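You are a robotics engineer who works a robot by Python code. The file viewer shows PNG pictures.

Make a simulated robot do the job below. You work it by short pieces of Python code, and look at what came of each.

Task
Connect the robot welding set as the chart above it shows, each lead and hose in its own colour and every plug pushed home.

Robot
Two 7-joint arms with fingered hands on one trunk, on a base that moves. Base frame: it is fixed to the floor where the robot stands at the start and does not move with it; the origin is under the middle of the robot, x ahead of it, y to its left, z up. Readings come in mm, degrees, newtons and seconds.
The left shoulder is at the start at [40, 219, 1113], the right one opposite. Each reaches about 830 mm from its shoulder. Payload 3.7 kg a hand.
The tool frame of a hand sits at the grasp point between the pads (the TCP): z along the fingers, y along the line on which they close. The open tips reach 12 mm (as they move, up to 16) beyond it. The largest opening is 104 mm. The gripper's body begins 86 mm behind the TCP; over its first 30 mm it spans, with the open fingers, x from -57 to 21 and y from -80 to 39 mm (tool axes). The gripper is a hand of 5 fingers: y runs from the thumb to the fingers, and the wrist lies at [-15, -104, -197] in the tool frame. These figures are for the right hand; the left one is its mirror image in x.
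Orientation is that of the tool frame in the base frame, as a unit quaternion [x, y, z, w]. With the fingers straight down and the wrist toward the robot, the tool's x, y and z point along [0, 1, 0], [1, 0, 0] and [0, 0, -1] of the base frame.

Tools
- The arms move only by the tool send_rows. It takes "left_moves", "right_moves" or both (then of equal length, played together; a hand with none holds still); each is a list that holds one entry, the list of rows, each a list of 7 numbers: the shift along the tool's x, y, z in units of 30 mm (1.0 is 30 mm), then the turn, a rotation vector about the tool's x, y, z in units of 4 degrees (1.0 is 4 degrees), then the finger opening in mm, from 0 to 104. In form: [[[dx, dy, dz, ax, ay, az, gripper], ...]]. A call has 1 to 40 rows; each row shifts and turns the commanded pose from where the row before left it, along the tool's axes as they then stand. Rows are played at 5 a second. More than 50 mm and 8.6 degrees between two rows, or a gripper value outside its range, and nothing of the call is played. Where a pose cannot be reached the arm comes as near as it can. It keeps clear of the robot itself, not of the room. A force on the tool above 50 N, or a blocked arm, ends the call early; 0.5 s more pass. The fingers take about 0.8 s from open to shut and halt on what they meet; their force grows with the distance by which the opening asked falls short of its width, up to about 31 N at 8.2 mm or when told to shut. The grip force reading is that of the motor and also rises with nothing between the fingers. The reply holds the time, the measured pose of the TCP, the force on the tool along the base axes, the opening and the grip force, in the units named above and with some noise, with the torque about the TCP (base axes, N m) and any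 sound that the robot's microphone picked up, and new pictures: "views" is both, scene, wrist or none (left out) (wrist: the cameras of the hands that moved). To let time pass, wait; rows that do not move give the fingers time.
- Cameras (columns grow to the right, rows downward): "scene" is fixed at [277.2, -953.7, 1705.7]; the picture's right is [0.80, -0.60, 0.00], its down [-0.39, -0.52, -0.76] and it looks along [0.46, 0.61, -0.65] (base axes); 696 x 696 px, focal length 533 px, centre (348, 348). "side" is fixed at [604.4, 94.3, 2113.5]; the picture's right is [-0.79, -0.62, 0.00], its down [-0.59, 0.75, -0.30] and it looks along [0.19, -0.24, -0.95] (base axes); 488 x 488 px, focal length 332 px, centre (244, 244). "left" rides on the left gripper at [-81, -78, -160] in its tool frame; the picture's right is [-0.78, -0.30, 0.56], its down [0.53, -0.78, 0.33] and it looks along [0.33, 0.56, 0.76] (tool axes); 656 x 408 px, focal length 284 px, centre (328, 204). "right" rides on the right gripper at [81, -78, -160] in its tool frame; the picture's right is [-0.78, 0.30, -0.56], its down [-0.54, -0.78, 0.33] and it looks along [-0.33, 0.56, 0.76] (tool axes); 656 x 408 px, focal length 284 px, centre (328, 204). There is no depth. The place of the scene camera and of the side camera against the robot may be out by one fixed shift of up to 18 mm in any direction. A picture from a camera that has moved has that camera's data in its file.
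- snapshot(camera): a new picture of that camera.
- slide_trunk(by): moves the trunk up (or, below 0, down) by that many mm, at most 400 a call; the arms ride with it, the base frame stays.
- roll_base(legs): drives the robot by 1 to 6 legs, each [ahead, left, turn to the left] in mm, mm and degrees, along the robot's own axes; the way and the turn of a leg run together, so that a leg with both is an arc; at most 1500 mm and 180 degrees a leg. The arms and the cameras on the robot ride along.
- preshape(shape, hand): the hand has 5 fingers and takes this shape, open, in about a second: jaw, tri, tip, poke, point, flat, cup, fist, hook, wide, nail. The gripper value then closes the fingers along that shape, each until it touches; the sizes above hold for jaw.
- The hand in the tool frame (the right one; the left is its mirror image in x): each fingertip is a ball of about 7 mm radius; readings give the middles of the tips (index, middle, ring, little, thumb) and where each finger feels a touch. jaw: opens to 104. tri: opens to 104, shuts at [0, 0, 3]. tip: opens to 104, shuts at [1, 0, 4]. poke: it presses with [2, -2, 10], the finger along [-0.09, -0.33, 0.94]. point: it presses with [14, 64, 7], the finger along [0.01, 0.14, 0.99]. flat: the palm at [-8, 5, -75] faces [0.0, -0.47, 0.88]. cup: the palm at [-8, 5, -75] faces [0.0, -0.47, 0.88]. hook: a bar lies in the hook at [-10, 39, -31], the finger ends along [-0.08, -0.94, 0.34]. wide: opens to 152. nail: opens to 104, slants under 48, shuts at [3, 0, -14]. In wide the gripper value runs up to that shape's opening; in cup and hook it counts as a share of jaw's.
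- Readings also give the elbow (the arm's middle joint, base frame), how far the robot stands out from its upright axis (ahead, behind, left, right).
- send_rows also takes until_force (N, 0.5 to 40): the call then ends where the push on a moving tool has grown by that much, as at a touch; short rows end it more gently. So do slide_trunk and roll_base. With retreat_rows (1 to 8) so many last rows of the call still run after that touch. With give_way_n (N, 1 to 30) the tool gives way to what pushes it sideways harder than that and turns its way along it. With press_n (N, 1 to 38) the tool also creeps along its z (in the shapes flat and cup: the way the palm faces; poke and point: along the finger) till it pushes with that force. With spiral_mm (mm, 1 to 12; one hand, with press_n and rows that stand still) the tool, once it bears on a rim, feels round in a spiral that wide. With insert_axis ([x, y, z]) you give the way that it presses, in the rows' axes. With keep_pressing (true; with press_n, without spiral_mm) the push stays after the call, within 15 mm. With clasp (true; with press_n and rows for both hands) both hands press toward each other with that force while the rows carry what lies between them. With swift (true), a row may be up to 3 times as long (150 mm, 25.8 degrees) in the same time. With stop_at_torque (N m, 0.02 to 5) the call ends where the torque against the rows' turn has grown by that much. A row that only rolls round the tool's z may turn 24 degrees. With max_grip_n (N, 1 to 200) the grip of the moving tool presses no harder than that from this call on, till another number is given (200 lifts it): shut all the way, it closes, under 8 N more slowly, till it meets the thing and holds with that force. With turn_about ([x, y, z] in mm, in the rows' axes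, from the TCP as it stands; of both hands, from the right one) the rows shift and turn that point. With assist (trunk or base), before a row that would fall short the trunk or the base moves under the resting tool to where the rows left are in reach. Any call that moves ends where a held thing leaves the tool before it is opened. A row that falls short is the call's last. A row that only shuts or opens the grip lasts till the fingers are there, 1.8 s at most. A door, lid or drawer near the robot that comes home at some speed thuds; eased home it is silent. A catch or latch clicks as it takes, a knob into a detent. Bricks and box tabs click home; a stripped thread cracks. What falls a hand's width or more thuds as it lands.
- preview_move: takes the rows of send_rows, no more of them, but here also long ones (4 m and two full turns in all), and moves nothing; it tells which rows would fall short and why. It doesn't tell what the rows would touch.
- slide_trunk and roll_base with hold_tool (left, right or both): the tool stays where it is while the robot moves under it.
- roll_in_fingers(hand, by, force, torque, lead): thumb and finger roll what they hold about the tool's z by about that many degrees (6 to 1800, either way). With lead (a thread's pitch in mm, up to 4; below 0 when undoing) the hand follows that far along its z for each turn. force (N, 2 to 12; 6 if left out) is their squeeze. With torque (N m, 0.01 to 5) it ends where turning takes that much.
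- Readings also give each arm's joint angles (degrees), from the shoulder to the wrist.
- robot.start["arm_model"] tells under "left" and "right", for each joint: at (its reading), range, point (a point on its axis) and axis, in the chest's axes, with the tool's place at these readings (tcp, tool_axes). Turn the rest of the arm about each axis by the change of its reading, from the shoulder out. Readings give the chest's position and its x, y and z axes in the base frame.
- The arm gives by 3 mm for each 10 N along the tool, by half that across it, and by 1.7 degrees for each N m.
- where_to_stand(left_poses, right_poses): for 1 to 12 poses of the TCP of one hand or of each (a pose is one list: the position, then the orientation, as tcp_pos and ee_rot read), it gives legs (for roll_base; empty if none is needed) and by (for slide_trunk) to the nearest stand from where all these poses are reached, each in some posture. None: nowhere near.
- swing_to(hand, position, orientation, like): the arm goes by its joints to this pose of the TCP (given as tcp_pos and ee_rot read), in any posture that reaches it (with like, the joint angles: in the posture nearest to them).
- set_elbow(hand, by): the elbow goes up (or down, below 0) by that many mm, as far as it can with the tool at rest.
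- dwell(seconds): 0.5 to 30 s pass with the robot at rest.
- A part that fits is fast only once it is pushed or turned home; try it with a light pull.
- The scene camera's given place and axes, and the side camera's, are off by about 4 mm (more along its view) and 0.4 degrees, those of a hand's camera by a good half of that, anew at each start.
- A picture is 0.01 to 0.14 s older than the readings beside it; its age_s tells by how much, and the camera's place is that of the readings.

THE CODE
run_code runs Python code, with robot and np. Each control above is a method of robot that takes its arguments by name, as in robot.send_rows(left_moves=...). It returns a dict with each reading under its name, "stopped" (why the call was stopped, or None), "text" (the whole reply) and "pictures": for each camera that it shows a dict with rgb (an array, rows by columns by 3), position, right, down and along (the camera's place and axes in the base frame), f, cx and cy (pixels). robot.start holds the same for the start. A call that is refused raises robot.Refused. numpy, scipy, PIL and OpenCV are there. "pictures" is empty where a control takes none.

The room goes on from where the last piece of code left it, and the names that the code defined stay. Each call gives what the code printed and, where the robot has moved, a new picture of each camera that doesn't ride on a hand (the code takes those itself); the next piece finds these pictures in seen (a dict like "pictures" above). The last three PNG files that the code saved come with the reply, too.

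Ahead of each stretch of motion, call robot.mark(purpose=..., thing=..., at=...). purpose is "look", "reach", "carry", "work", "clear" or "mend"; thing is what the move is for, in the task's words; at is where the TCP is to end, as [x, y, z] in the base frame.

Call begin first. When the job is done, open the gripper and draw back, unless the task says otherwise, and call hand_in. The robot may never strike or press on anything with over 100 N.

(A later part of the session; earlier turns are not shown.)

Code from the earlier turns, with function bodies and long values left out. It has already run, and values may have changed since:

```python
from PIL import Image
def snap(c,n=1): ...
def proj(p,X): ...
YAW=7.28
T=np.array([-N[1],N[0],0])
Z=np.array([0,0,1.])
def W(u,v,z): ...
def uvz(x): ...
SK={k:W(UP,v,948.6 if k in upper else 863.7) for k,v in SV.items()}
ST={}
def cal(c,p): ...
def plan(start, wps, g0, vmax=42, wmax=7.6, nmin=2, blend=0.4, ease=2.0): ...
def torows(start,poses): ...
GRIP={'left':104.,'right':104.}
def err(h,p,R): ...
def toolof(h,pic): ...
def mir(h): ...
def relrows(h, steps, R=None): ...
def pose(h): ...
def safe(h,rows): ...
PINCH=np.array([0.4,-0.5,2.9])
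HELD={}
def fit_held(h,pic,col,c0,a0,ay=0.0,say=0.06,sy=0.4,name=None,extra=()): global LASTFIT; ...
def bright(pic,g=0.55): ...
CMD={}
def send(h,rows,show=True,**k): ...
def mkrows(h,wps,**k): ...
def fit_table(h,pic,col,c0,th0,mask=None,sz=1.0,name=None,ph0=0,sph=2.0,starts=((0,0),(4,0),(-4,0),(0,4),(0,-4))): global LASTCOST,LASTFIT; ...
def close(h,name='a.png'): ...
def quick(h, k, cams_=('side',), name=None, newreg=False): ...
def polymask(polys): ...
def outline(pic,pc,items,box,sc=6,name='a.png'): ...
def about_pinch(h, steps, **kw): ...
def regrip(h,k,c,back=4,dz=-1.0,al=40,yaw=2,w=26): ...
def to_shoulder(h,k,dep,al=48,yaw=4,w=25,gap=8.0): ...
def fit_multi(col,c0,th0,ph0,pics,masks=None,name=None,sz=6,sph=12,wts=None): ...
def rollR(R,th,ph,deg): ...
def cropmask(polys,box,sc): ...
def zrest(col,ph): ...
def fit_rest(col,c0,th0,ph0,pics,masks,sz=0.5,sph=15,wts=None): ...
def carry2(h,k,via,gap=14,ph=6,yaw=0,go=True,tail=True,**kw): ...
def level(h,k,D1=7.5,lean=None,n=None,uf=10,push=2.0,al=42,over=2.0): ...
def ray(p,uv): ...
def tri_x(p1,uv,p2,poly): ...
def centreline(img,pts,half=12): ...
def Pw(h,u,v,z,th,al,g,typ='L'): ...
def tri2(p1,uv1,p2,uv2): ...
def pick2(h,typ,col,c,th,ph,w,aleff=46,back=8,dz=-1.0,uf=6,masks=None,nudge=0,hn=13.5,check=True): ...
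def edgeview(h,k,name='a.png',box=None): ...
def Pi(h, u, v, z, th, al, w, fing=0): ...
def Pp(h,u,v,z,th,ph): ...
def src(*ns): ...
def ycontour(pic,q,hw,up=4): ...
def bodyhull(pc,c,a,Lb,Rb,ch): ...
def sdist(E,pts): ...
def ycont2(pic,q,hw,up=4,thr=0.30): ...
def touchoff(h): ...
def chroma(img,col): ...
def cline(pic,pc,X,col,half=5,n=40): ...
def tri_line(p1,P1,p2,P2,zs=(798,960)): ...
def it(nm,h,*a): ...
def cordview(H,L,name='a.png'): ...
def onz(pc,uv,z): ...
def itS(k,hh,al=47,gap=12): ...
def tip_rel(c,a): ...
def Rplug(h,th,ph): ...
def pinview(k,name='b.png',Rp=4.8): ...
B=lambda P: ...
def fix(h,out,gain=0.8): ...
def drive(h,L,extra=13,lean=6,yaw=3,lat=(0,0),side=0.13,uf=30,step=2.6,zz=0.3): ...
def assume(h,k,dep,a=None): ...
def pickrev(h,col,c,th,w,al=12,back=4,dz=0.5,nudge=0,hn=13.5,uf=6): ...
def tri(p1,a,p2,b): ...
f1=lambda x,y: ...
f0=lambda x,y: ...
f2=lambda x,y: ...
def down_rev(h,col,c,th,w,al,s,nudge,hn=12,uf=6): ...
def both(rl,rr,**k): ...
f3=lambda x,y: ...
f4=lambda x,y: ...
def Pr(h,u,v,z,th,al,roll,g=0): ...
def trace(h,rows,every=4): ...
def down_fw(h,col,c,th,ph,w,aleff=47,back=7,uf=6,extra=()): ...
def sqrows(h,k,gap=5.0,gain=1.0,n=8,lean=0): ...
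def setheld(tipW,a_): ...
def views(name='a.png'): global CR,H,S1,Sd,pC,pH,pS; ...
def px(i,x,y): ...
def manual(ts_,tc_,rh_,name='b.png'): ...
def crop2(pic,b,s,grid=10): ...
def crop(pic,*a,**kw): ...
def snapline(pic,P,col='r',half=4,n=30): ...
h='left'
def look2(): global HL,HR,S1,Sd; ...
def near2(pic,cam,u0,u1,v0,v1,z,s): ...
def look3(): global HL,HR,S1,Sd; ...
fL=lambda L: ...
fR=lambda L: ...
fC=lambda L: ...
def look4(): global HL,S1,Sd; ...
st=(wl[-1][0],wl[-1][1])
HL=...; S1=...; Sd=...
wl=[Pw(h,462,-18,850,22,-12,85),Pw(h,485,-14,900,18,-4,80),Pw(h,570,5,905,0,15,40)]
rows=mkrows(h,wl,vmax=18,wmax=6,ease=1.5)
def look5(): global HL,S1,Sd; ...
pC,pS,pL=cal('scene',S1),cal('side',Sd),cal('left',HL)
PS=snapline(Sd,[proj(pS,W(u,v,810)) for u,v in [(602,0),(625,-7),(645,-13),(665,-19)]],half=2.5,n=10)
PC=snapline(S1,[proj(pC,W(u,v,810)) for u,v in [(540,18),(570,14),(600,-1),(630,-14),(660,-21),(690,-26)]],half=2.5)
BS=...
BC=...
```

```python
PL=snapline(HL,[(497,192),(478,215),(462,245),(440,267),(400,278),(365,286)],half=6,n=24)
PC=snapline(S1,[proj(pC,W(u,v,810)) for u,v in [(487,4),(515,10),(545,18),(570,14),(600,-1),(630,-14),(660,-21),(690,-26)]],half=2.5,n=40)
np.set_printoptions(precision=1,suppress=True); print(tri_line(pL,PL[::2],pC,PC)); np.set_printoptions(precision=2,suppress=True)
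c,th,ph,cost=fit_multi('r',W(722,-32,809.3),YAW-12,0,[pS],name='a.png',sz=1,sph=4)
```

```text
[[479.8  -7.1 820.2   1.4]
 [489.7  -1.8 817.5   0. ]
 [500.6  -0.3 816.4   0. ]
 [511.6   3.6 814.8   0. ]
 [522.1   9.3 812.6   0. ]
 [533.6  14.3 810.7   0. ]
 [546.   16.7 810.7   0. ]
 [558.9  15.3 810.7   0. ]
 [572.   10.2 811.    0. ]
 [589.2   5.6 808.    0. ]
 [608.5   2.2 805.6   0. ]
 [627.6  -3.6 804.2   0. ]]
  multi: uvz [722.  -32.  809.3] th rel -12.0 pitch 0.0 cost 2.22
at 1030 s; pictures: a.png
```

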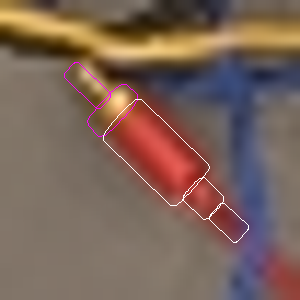

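```python
CMD[h]=None
w1=Pw(h,642,-12,850,0,16,28); w2=Pw(h,642,-12,809.5,0,16,28)
rows=mkrows(h,[Pw(h,630,-10,890,0,16,30),w1],vmax=20,ease=1.5)
rows2=torows(w1[:2],plan(w1[:2],[w2],28,vmax=6,ease=1))
if safe(h,rows+rows2):
    robot.mark(purpose="mend",thing="sweep the red hose's end away from the blue hose's curl",at=list(Pw(h,642,55,809.5,0,16,28)[0]))
    r=send(h,rows,show=False); r=send(h,rows2,until_force=3); err(h,w2[0],w2[1])
    p,R=pose(h); tips=[uvz(p+R@np.array(ST['left_fingertips'][i])) for i in (0,4)]; print(tips)
    dz=808.3-tips[0][2]
    if not r['stopped'] or abs(dz)<3:
        steps=[5*T+np.clip(dz,-2,2)*Z]+[8*T]*8+[5*T]
        r=send(h,relrows(h,steps),until_force=3); look5()
```

```text
t 1034.3 stopped: stopped in row 8 (left hand): the force on the tool changed by as much as was asked; the commanded pose now lies on the row's line, as far along as the tool got
  left uvz [641.48 -12.59 814.4 ] F [-0.14 -0.28  1.4 ] w 27.5 g 0.0 q [63.7, 55.8, -84.1, 105.0, 90.5, -42.0, -55.3] elb [ 404.  299. 1072.]
  | left_touch: [[-3.2, 22.8, 12.1], -, -, -, -]
  | left joints allow a turn about the tool's z of: [190.0, -170.0]
  | stopped in row 8 (left hand): the force on the tool changed by as much as was asked; the commanded pose now lies on the row's line, as far along as the tool got
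  err uvz [ 0.01 -0.2   1.5 ] rot [-0.05  0.09 -0.26]
[array([642.28, -34.01, 810.08]), array([641.85,   9.  , 811.12])]
t 1035.4 stopped: stopped in row 2 (left hand): the force on the tool changed by as much as was asked; the commanded pose now lies on the row's line, as far along as the tool got
  left uvz [641.17  -9.42 811.7 ] F [-0.36 -0.46  0.4 ] w 30.0 g 0.0 q [63.4, 56.3, -83.8, 105.1, 90.9, -42.0, -56.1] elb [ 404.  303. 1072.]
  | left_touch: [-, -, -, -, [-3.4, -25.3, 11.8]]
  | left joints allow a turn about the tool's z of: [190.0, -170.0]
  | stopped in row 2 (left hand): the force on the tool changed by as much as was asked; the commanded pose now lies on the row's line, as far along as the tool got
at 1035 s; pictures: scene, side, b.png, a.png
```

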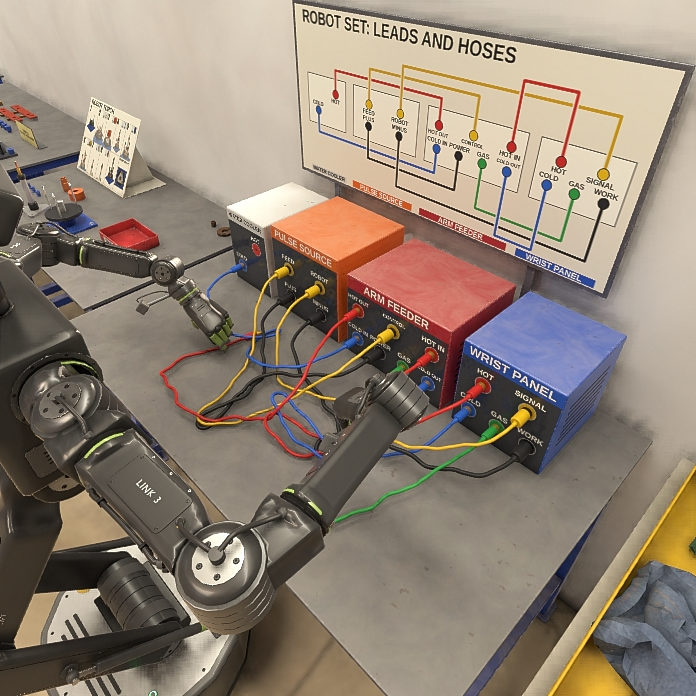

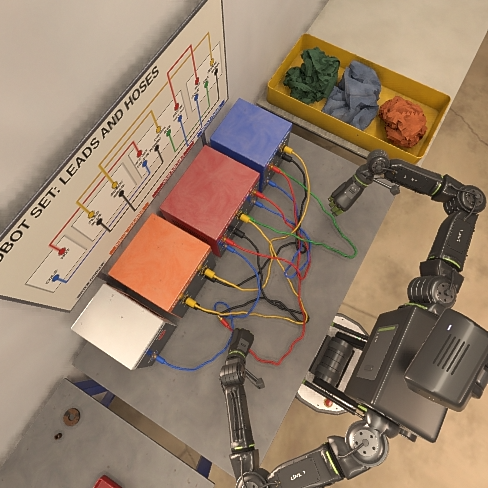

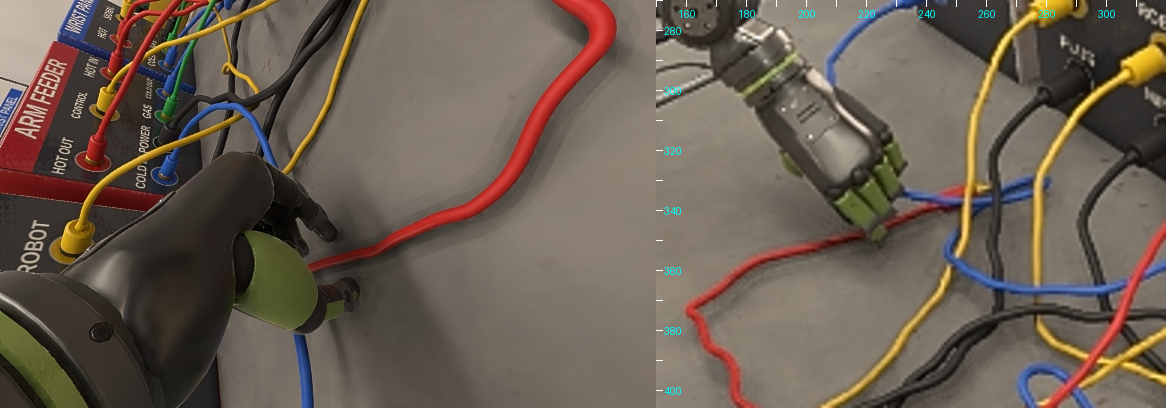

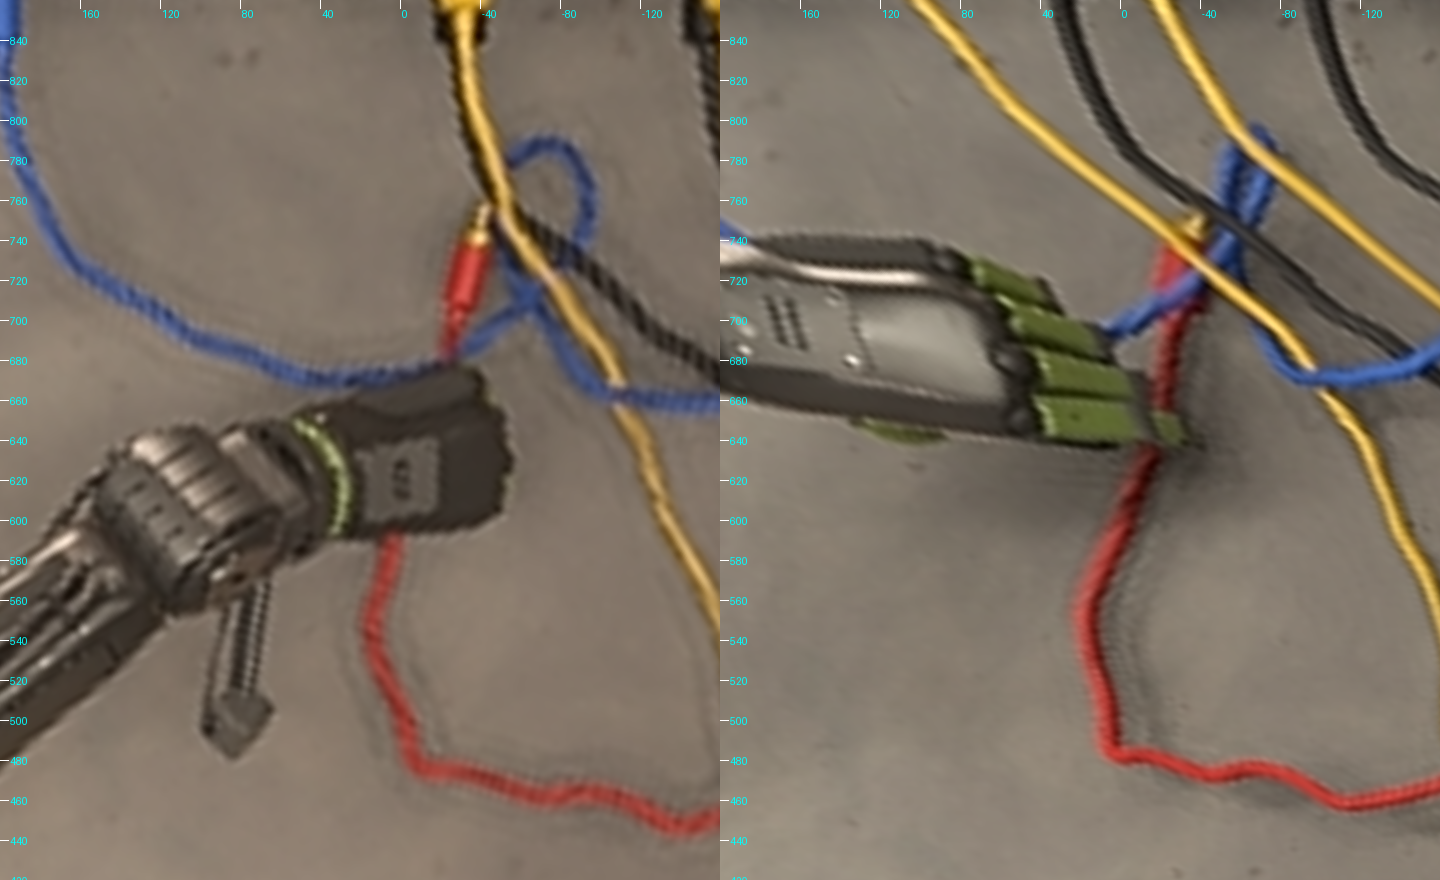

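```python
CMD[h]=None; GRIP[h]=28
steps=[3*T+3.0*Z]+[8*T]*8+[5*T]
r=send(h,relrows(h,steps),until_force=4); look5()
```

```text
t 1038.8 stopped: None
  left uvz [640.94  64.5  814.3 ] F [-0.34 -0.26 -0.1 ] w 29.7 g 0.0 q [60.1, 64.6, -79.3, 101.4, 103.4, -45.3, -73.1] elb [ 363.  327. 1083.]
  | left joints allow a turn about the tool's z of: [180.0, -30.0]
at 1039 s; pictures: scene, side, b.png, a.png
```

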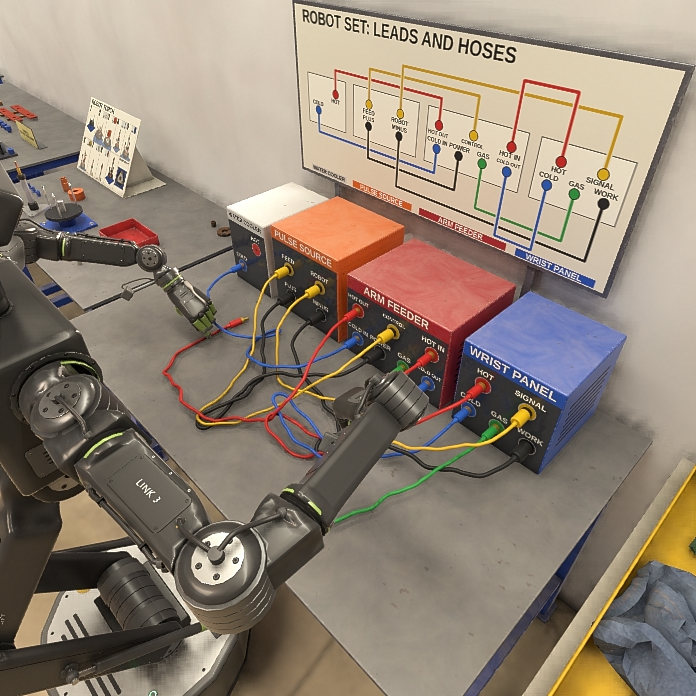

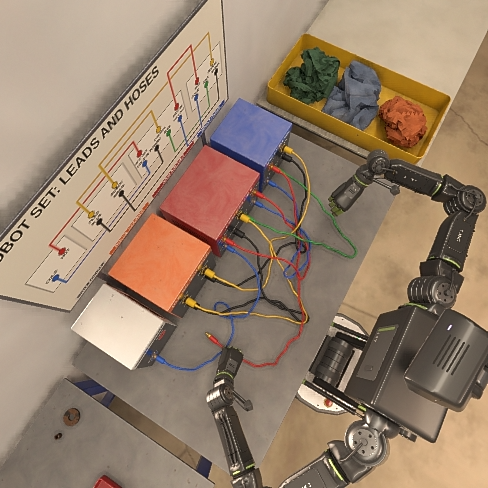

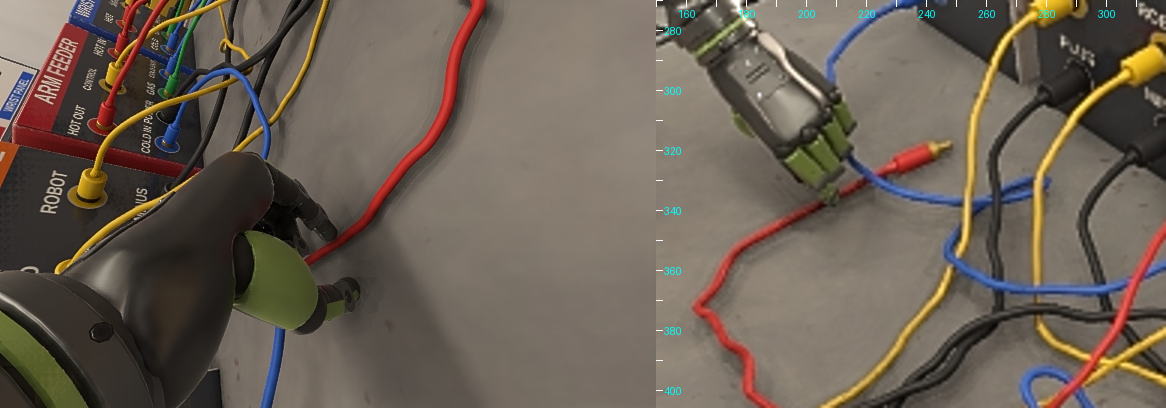

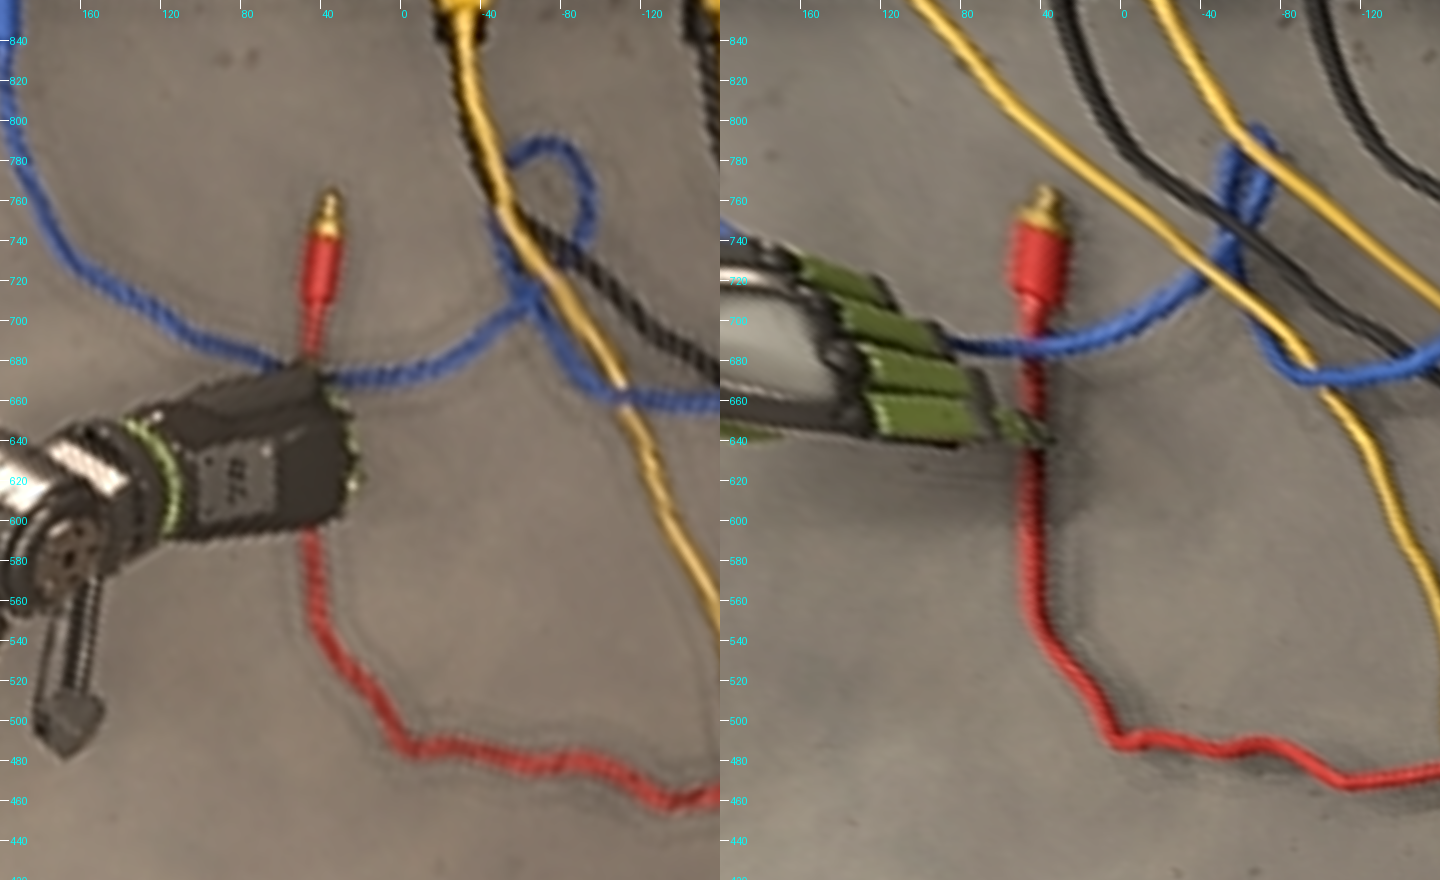

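```python
CMD[h]=None
wl=[Pw(h,640,56,818,0,16,34),Pw(h,640,52,872,-1,20,34),Pw(h,700,42,888,-5,40,32)]
rows=mkrows(h,wl,vmax=16,wmax=6,ease=1.5,blend=0.3); print(len(rows)); trace(h,rows,3)
if safe(h,rows):
    robot.mark(purpose="reach",thing="red hose plug for the cooler's HOT socket",at=list(W(718,40,812)))
    r=send(h,rows); look5()
    pC,pS,pL=cal('scene',S1),cal('side',Sd),cal('left',HL)
    print(onz(pC,np.array((234.,321.5)),809.3))
```

```text
10
    2 [639.  54. 843.] [ 63.  65. -79. 106. 100. -46. -68.] e0 [ 364.  332. 1092.]
    5 [652.  49. 878.] [ 65.  67. -77. 110.  99. -44. -68.] e0 [ 359.  336. 1101.]
    8 [694.  42. 889.] [ 63.  66. -76. 108.  95. -34. -78.] e0 [ 362.  333. 1093.]
    9 [698.  42. 890.] [ 62.  66. -76. 108.  95. -33. -79.] e0 [ 362.  333. 1092.]
t 1041.5 stopped: None
  left uvz [697.49  39.23 890.2 ] F [ 0.55  0.33 -0.3 ] w 33.0 g 0.1 q [62.4, 66.2, -75.9, 107.8, 96.7, -32.6, -80.2] elb [ 364.  333. 1091.]
  | left joints allow a turn about the tool's z of: [210.0, -20.0]
[728.69  49.75 809.3 ]
at 1041 s; pictures: scene, side, b.png, a.png
```

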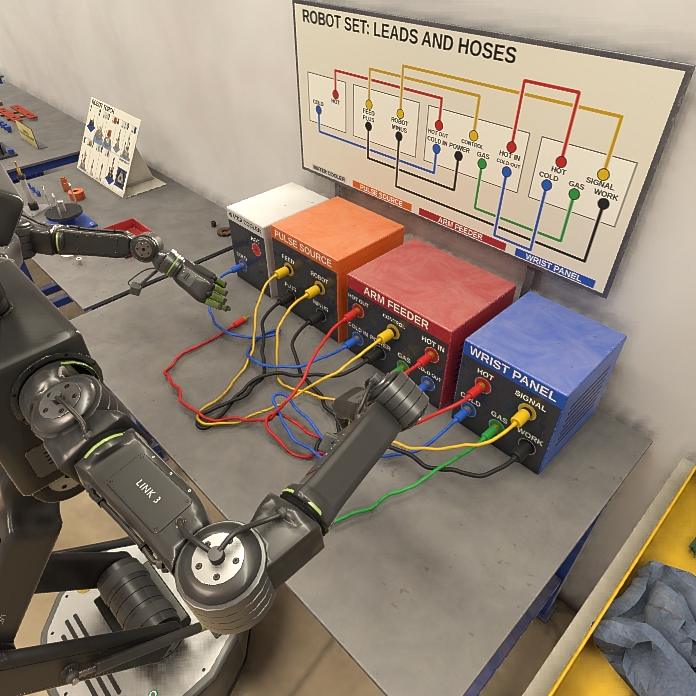

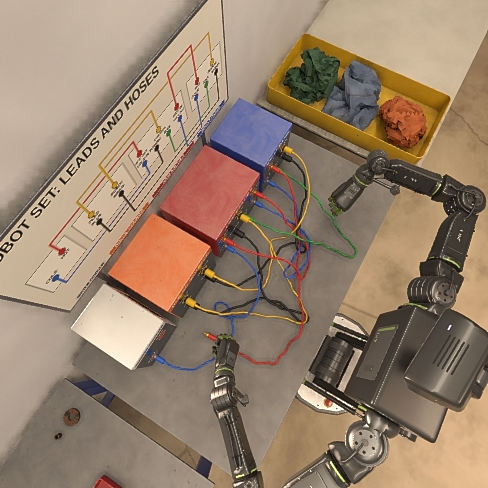

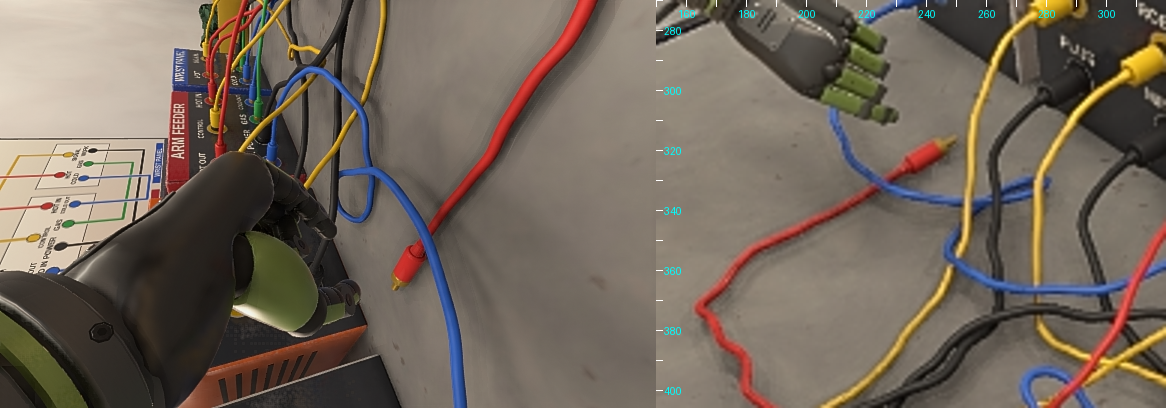

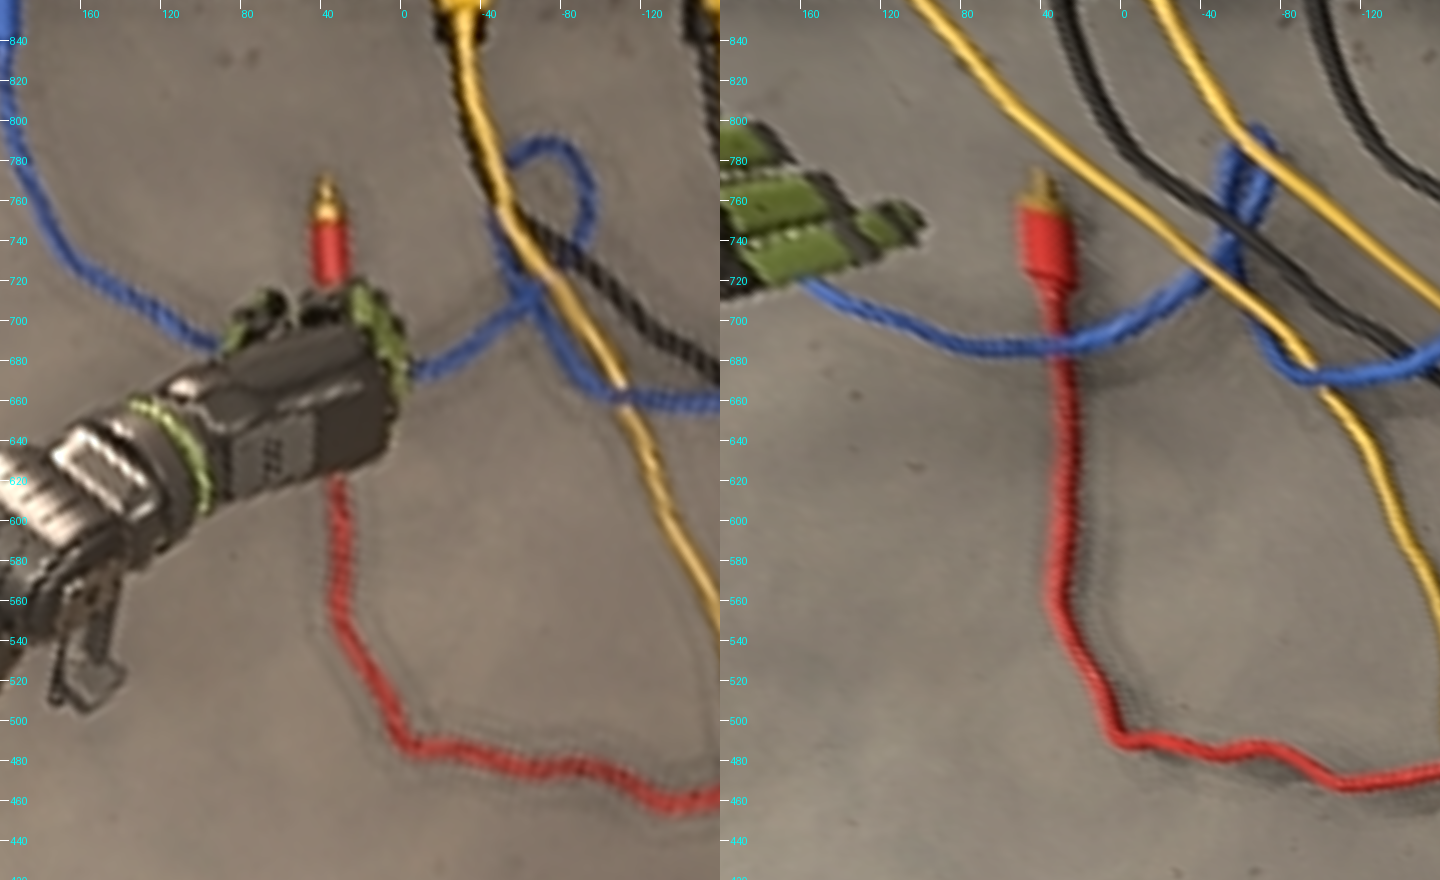

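```python
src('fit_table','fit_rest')
F=fit_multi('r',W(734,36.5,809.3),YAW+5,0,[pL,pC],name='a.png',sz=1,sph=4)
c,th=fit_table(h,HL,'r',F[0],F[1],sz=1,sph=4,starts=((0,0),(3,0),(-3,0))); print(uvz(c),th-YAW)
print(uvz(SK['cHOT']))
```

```text
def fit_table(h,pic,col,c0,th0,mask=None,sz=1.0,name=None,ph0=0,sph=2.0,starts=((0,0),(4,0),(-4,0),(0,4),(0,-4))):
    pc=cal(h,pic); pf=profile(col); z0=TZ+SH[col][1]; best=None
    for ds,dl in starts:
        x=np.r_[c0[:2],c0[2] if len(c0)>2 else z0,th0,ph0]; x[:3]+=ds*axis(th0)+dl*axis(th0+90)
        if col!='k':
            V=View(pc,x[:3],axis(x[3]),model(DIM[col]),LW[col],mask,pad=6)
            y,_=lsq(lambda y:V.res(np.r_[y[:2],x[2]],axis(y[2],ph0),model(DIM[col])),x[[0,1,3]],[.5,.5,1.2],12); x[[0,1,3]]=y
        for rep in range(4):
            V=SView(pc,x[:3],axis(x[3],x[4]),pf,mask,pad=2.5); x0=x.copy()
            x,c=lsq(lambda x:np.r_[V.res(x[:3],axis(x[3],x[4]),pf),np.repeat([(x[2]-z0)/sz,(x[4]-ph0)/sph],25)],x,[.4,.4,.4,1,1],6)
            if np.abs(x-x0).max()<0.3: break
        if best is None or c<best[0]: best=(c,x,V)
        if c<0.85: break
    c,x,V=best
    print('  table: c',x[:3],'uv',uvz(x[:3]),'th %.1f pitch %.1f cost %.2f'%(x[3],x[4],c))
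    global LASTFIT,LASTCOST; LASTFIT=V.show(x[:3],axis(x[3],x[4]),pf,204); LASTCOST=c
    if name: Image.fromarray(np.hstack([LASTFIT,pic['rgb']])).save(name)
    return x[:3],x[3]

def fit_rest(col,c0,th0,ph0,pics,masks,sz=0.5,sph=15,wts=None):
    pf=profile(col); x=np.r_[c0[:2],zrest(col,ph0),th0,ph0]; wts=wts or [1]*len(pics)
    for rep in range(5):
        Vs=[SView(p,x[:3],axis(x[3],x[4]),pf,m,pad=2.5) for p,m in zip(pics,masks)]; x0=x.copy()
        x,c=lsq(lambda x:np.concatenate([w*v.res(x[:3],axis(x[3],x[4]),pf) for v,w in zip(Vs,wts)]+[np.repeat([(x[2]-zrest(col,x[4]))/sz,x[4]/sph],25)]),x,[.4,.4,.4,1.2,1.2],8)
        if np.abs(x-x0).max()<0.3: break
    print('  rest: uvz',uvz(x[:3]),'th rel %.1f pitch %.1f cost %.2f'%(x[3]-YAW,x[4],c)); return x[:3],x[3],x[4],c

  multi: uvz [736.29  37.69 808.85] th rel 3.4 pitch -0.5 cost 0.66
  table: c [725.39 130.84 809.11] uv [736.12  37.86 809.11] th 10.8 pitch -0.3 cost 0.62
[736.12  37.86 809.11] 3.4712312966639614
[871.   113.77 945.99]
at 1041 s; pictures: a.png
```

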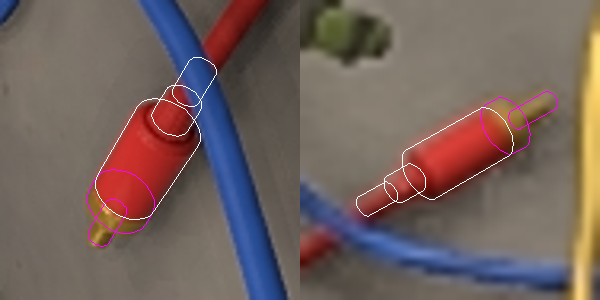

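```python
GRIP[h]=32
out=pick2(h,'L','r',c,th,0,32,aleff=48,back=6,dz=0)
print(out)
```

```text
t 1045.6 stopped: None
  left uvz [726.17  37.99 813.5 ] F [-0.07  0.21 -0.2 ] w 33.0 g 0.1 q [51.0, 59.7, -77.1, 102.4, 60.4, -16.6, -54.6] elb [ 369.  312. 1051.]
  | left joints allow a turn about the tool's z of: [220.0, -90.0]
  err uvz [-3.02  0.05  2.72] rot [0.2  0.41 0.12]
  table: c [727.35 129.12 806.03] uv [737.85  35.91 806.03] th 14.1 pitch -9.8 cost 1.85
  off: along 3.0 side 0.2 up -2.7
(np.float64(3.0314689611629304), np.float64(0.24170590226267114), np.float64(-2.7055057396843267), array([725.39, 130.84, 809.11]), array([0.98, 0.19, 0.  ]))
at 1046 s; pictures: scene, side, a.png
```

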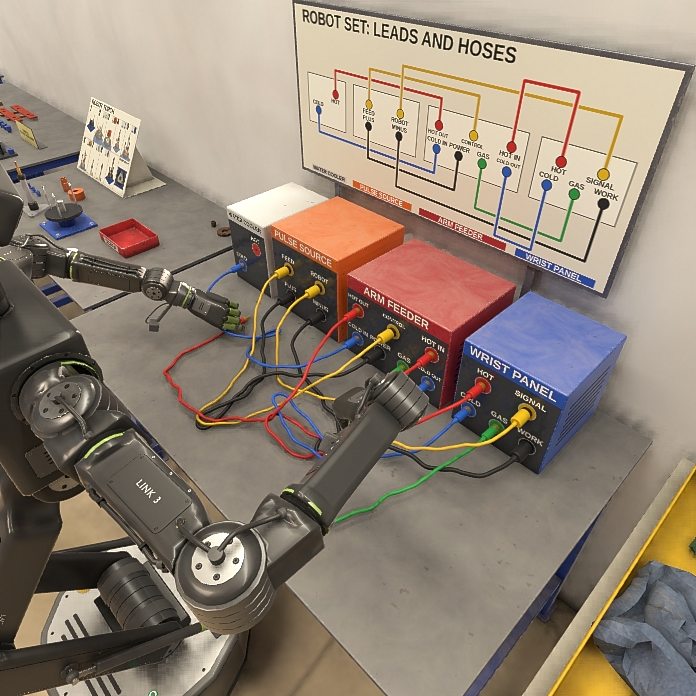

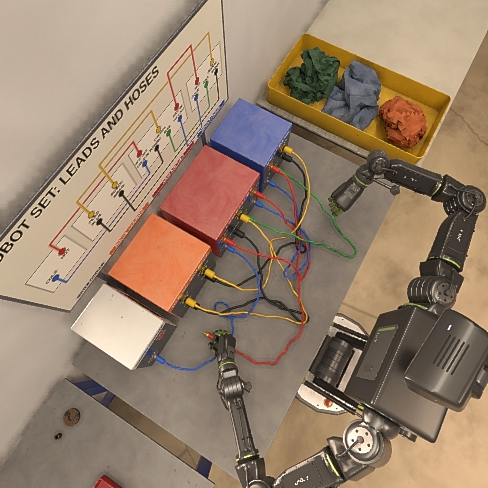

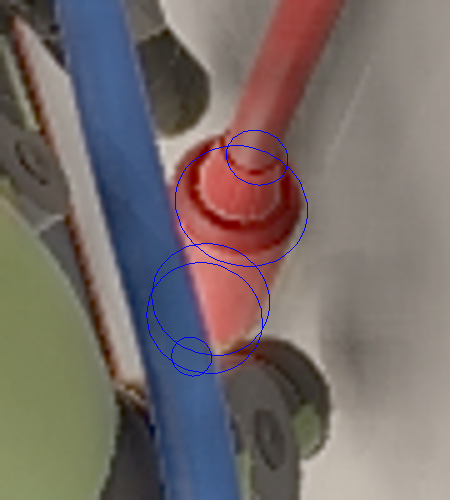

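```python
fix(h,out,gain=0.85)
p,R=pose(h); print(uvz(p+R@(PINCH*mir(h))), ST['left_contact_force'])
ok=close(h)
```

```text
[730.22  38.87 808.55] [0.2, -0.4, 1.1]
  closed w 14.6 g 0.1 F [-0.1, -1.2, 2.4] touch [[-3.0, 16.5, 12.0], None, None, None, None] tips [[-0.1, 14.8, 4.8], [-0.1, -15.4, 3.4]]
  held: yaw 4.8 pitch 0.8 cost 2.06 | tool c [ 4.35 -0.44  6.76] a [0.683, -0.021, 0.73] pinch s=-5.0 off [-1.05  0.04  0.98]
  hold ok: False
at 1047 s; pictures: scene, side, a.png
```

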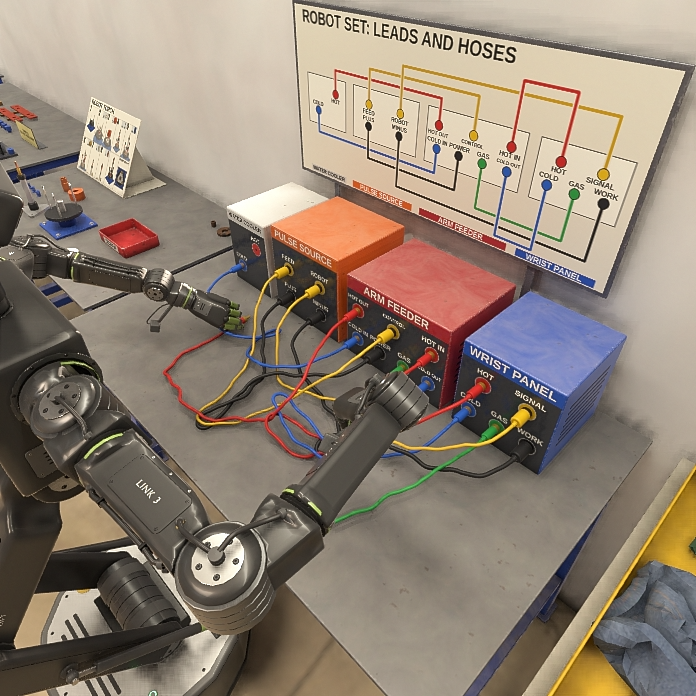

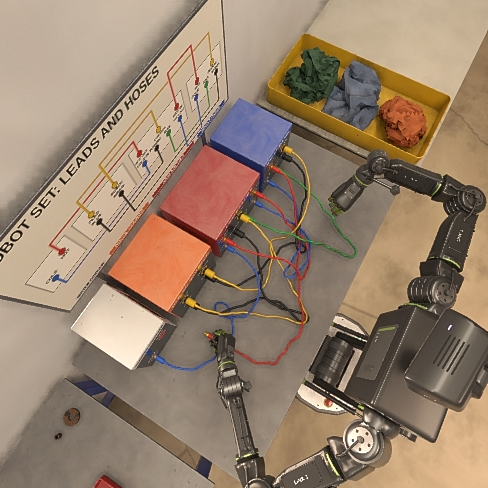

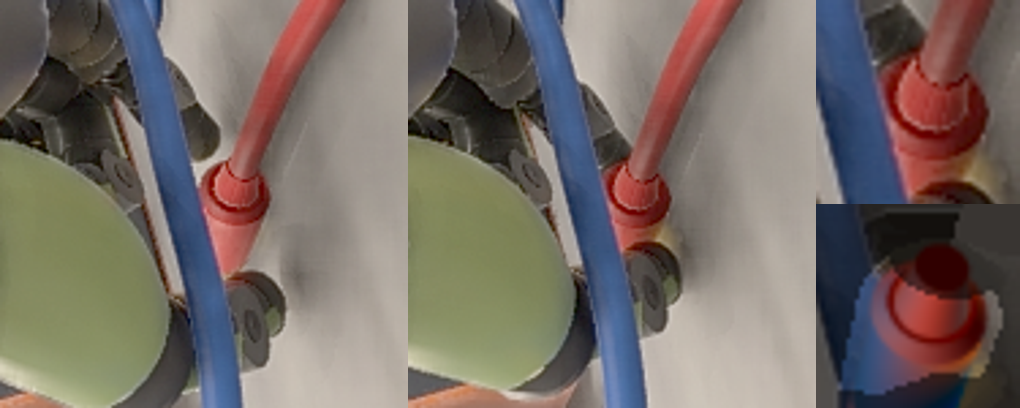

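```python
rows=relrows(h,[0.8*Z])+[[0,0,0,0,0,0,0.]]*2
r=send(h,rows); print(np.round(ST['left_fingertips'][0],1),np.round(ST['left_fingertips'][4],1))
H=snap(h,4); p,R=toolof(h,H); d=HELD[h]
o_=fit_held(h,H,'r',p+R@d['cT'],R@d['aT'])
Image.fromarray(np.hstack([np.array(crop(bright(H),(256,180,406,330),2.72)),LASTFIT])).save('a.png')
```

```text
t 1048.1 stopped: None
  left uvz [728.02  38.26 812.  ] F [ 1.19 -0.15  2.9 ] w 6.2 g 30.7 q [51.3, 59.3, -77.6, 101.5, 61.1, -16.0, -55.4] elb [ 371.  312. 1045.]
  | left_mean force: [-0.51, -0.25, 2.48]
  | left_touch: [[-0.8, 9.0, 5.5], -, -, -, [-0.3, -7.9, 3.4]]
  | right_mean force: [-0.21, 0.04, 0.11]
  | left joints allow a turn about the tool's z of: [220.0, -90.0]
[-0.9 12.1  4.3] [ -0.1 -13.1   2.1]
  held: yaw 6.3 pitch 1.9 cost 1.72 | tool c [ 4.1  -0.62  6.12] a [0.696, -0.048, 0.717] pinch s=-5.3 off [-0.91 -0.14  0.88]
at 1048 s; pictures: scene, side, a.png
```

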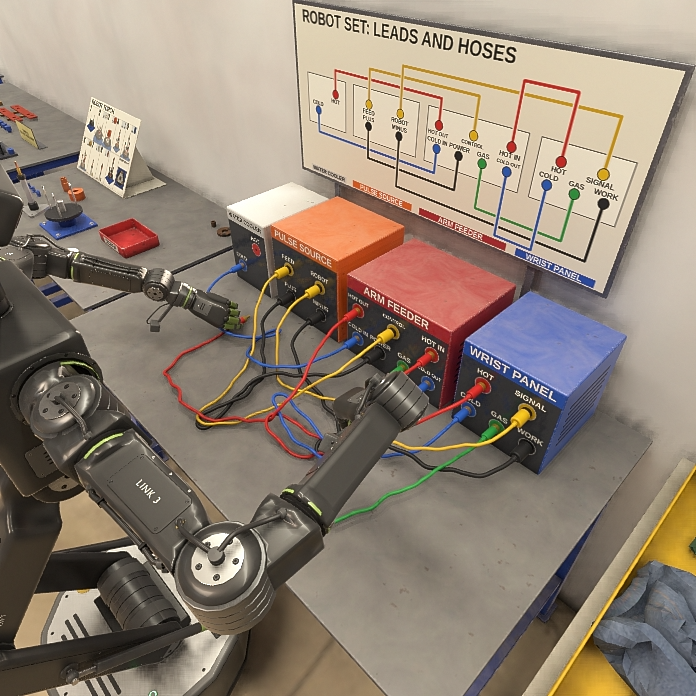

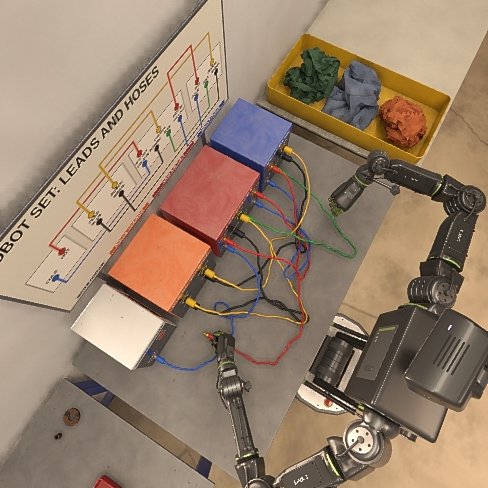

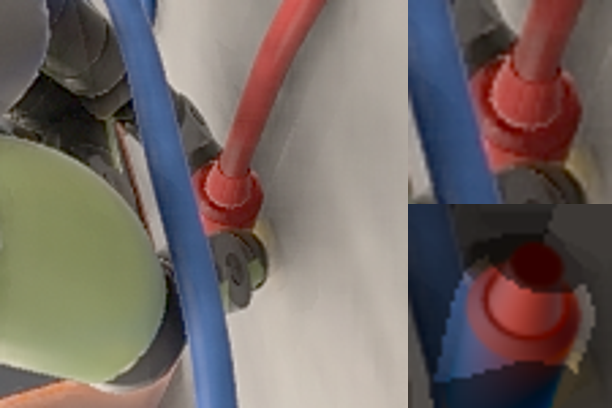

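```python
d=HELD[h]; d.update(cT=0.5*(o_[2]+d['cT']),aT=(o_[3]+d['aT'])/np.linalg.norm(o_[3]+d['aT'])); d['cT0']=d['cT'].copy(); print(d)
k='cHOT'; CMD[h]=None
r=carry2(h,k,via=[(738,42,826,4,0),(778,85,846,8,2),(792,108,925,3,2)],ph=1,gap=14,vmax=20,wmax=5)
if r is not None:
    print(np.round(ST['left_fingertips'][0],1),np.round(ST['left_fingertips'][4],1))
    e=quick(h,k,cams_=('side','scene'),name='b.png',newreg=True); pinview(k,'a.png',3.3)
```

```text
{'col': 'r', 'typ': 'L', 'cT': array([ 4.22, -0.53,  6.44]), 'cT0': array([ 4.22, -0.53,  6.44]), 'aT': array([ 0.69, -0.03,  0.72]), 'al': 48}
  predicted q [  69.   59.  -71.   82.  114.  -40. -103.] e 0.0 elbow [ 399.  313. 1098.] lowest 1051
  rows 15
t 1051.5 stopped: None
  left uvz [809.81 113.5  946.8 ] F [ 0.85 -0.41 -0.4 ] w 4.8 g 30.7 q [68.1, 59.2, -70.0, 82.8, 113.4, -40.1, -103.3] elb [ 396.  313. 1097.]
  | left_touch: [[-0.9, 10.7, 4.8], -, -, -, [-2.2, -6.0, 3.0]]
  | left joints allow a turn about the tool's z of: [190.0, -110.0]
  err uvz [ 1.07  1.6  -0.47] rot [ 0.07 -0.27  0.38]
[-0.4 14.2  5. ] [ -3.4 -10.3   1.7]
  scores {'cHOT': 0.4, 'cCOLD': 0.75, 'FEED': 0.26, 'ROBOT': 0.59, 'PLUS': 0.5, 'MINUS': 0.66, 'HOTOUT': 0.41, 'COLDIN': 0.45, 'POWER': 0.3, 'CONTROL': 0.22, 'fGAS': 0.25, 'HOTIN': 0.17, 'COLDOUT': 0.17}
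  reg ['cCOLD', 'ROBOT', 'PLUS', 'MINUS', 'COLDIN'] [ 0.55  3.41 -0.07] [-0.04 -0.21 -0.1 ] sd [0.6 0.3 0.5] rms 0.08
  tip-socket [-16.9    5.63   6.69] yaw 11.9 pitch 12.0 cost 0.94 alpha 34 aT [ 0.79 -0.23  0.56] pin res [(0.1, 40), (0.1, 60)]
at 1054 s; pictures: scene, side, b.png, a.png
```

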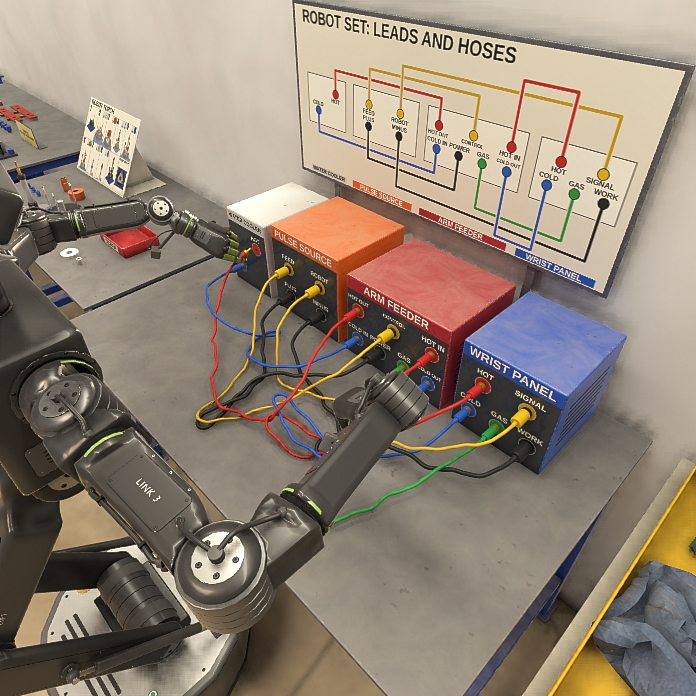

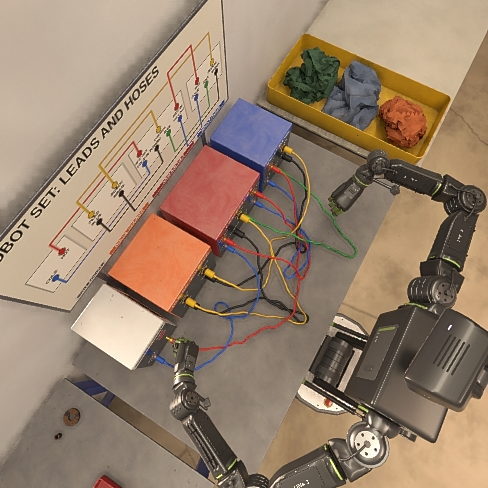

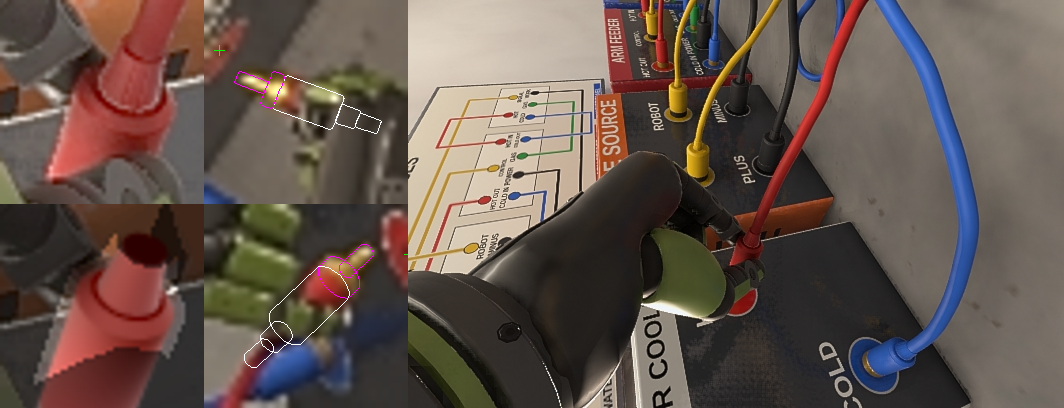

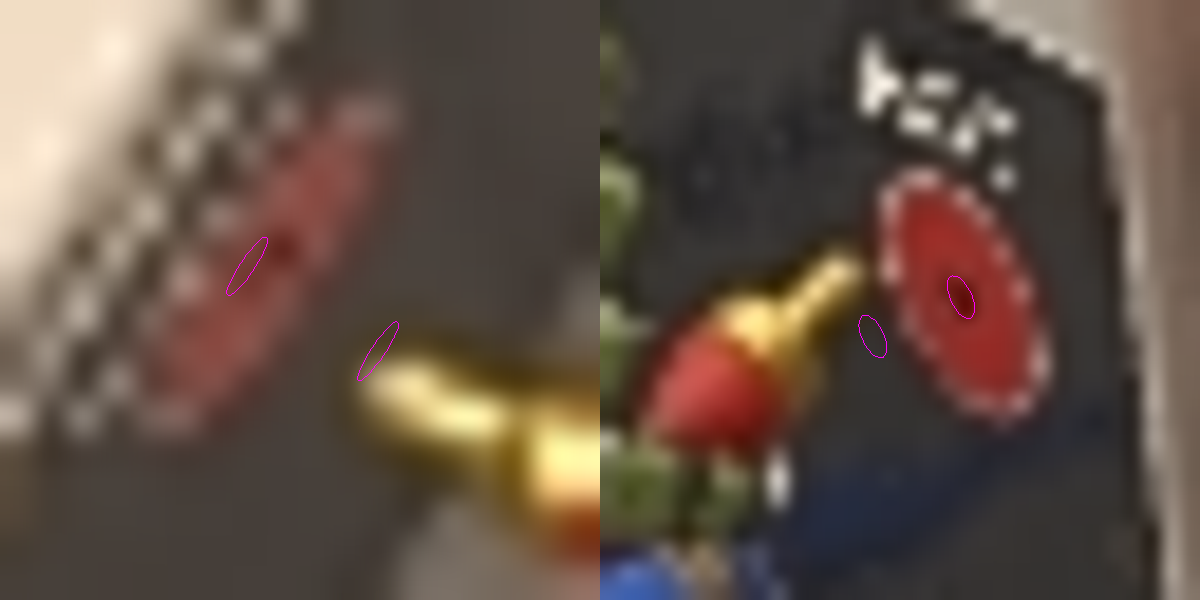

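```python
CMD[h]=None
rows=sqrows(h,k,gap=7,gain=0.55,n=6)
if safe(h,rows):
    r=send(h,rows); print(np.round(ST['left_fingertips'][0],1),np.round(ST['left_fingertips'][4],1))
    e=quick(h,k,cams_=('side','scene'),name='b.png',newreg=False); pinview(k,'a.png',3.3)
```

```text
t 1055.8 stopped: None
  left uvz [819.67 113.35 944.8 ] F [-0.86 -0.39 -1.7 ] w 5.7 g 31.2 q [72.3, 52.8, -70.1, 69.4, 119.6, -55.1, -110.9] elb [ 428.  291. 1101.]
  | left_touch: [[-1.1, 11.0, 5.2], -, -, -, [-0.9, -6.9, 2.6]]
  | left joints allow a turn about the tool's z of: [120.0, -50.0]
[-1.2 14.5  4.8] [ -1.5 -10.2   2.3]
  tip-socket [-8.37 -4.24  7.8 ] yaw -0.4 pitch 13.3 cost 0.79 alpha 27 aT [ 0.88 -0.13  0.46] pin res [(-0.0, 50), (0.2, 44)]
at 1056 s; pictures: scene, side, b.png, a.png
```

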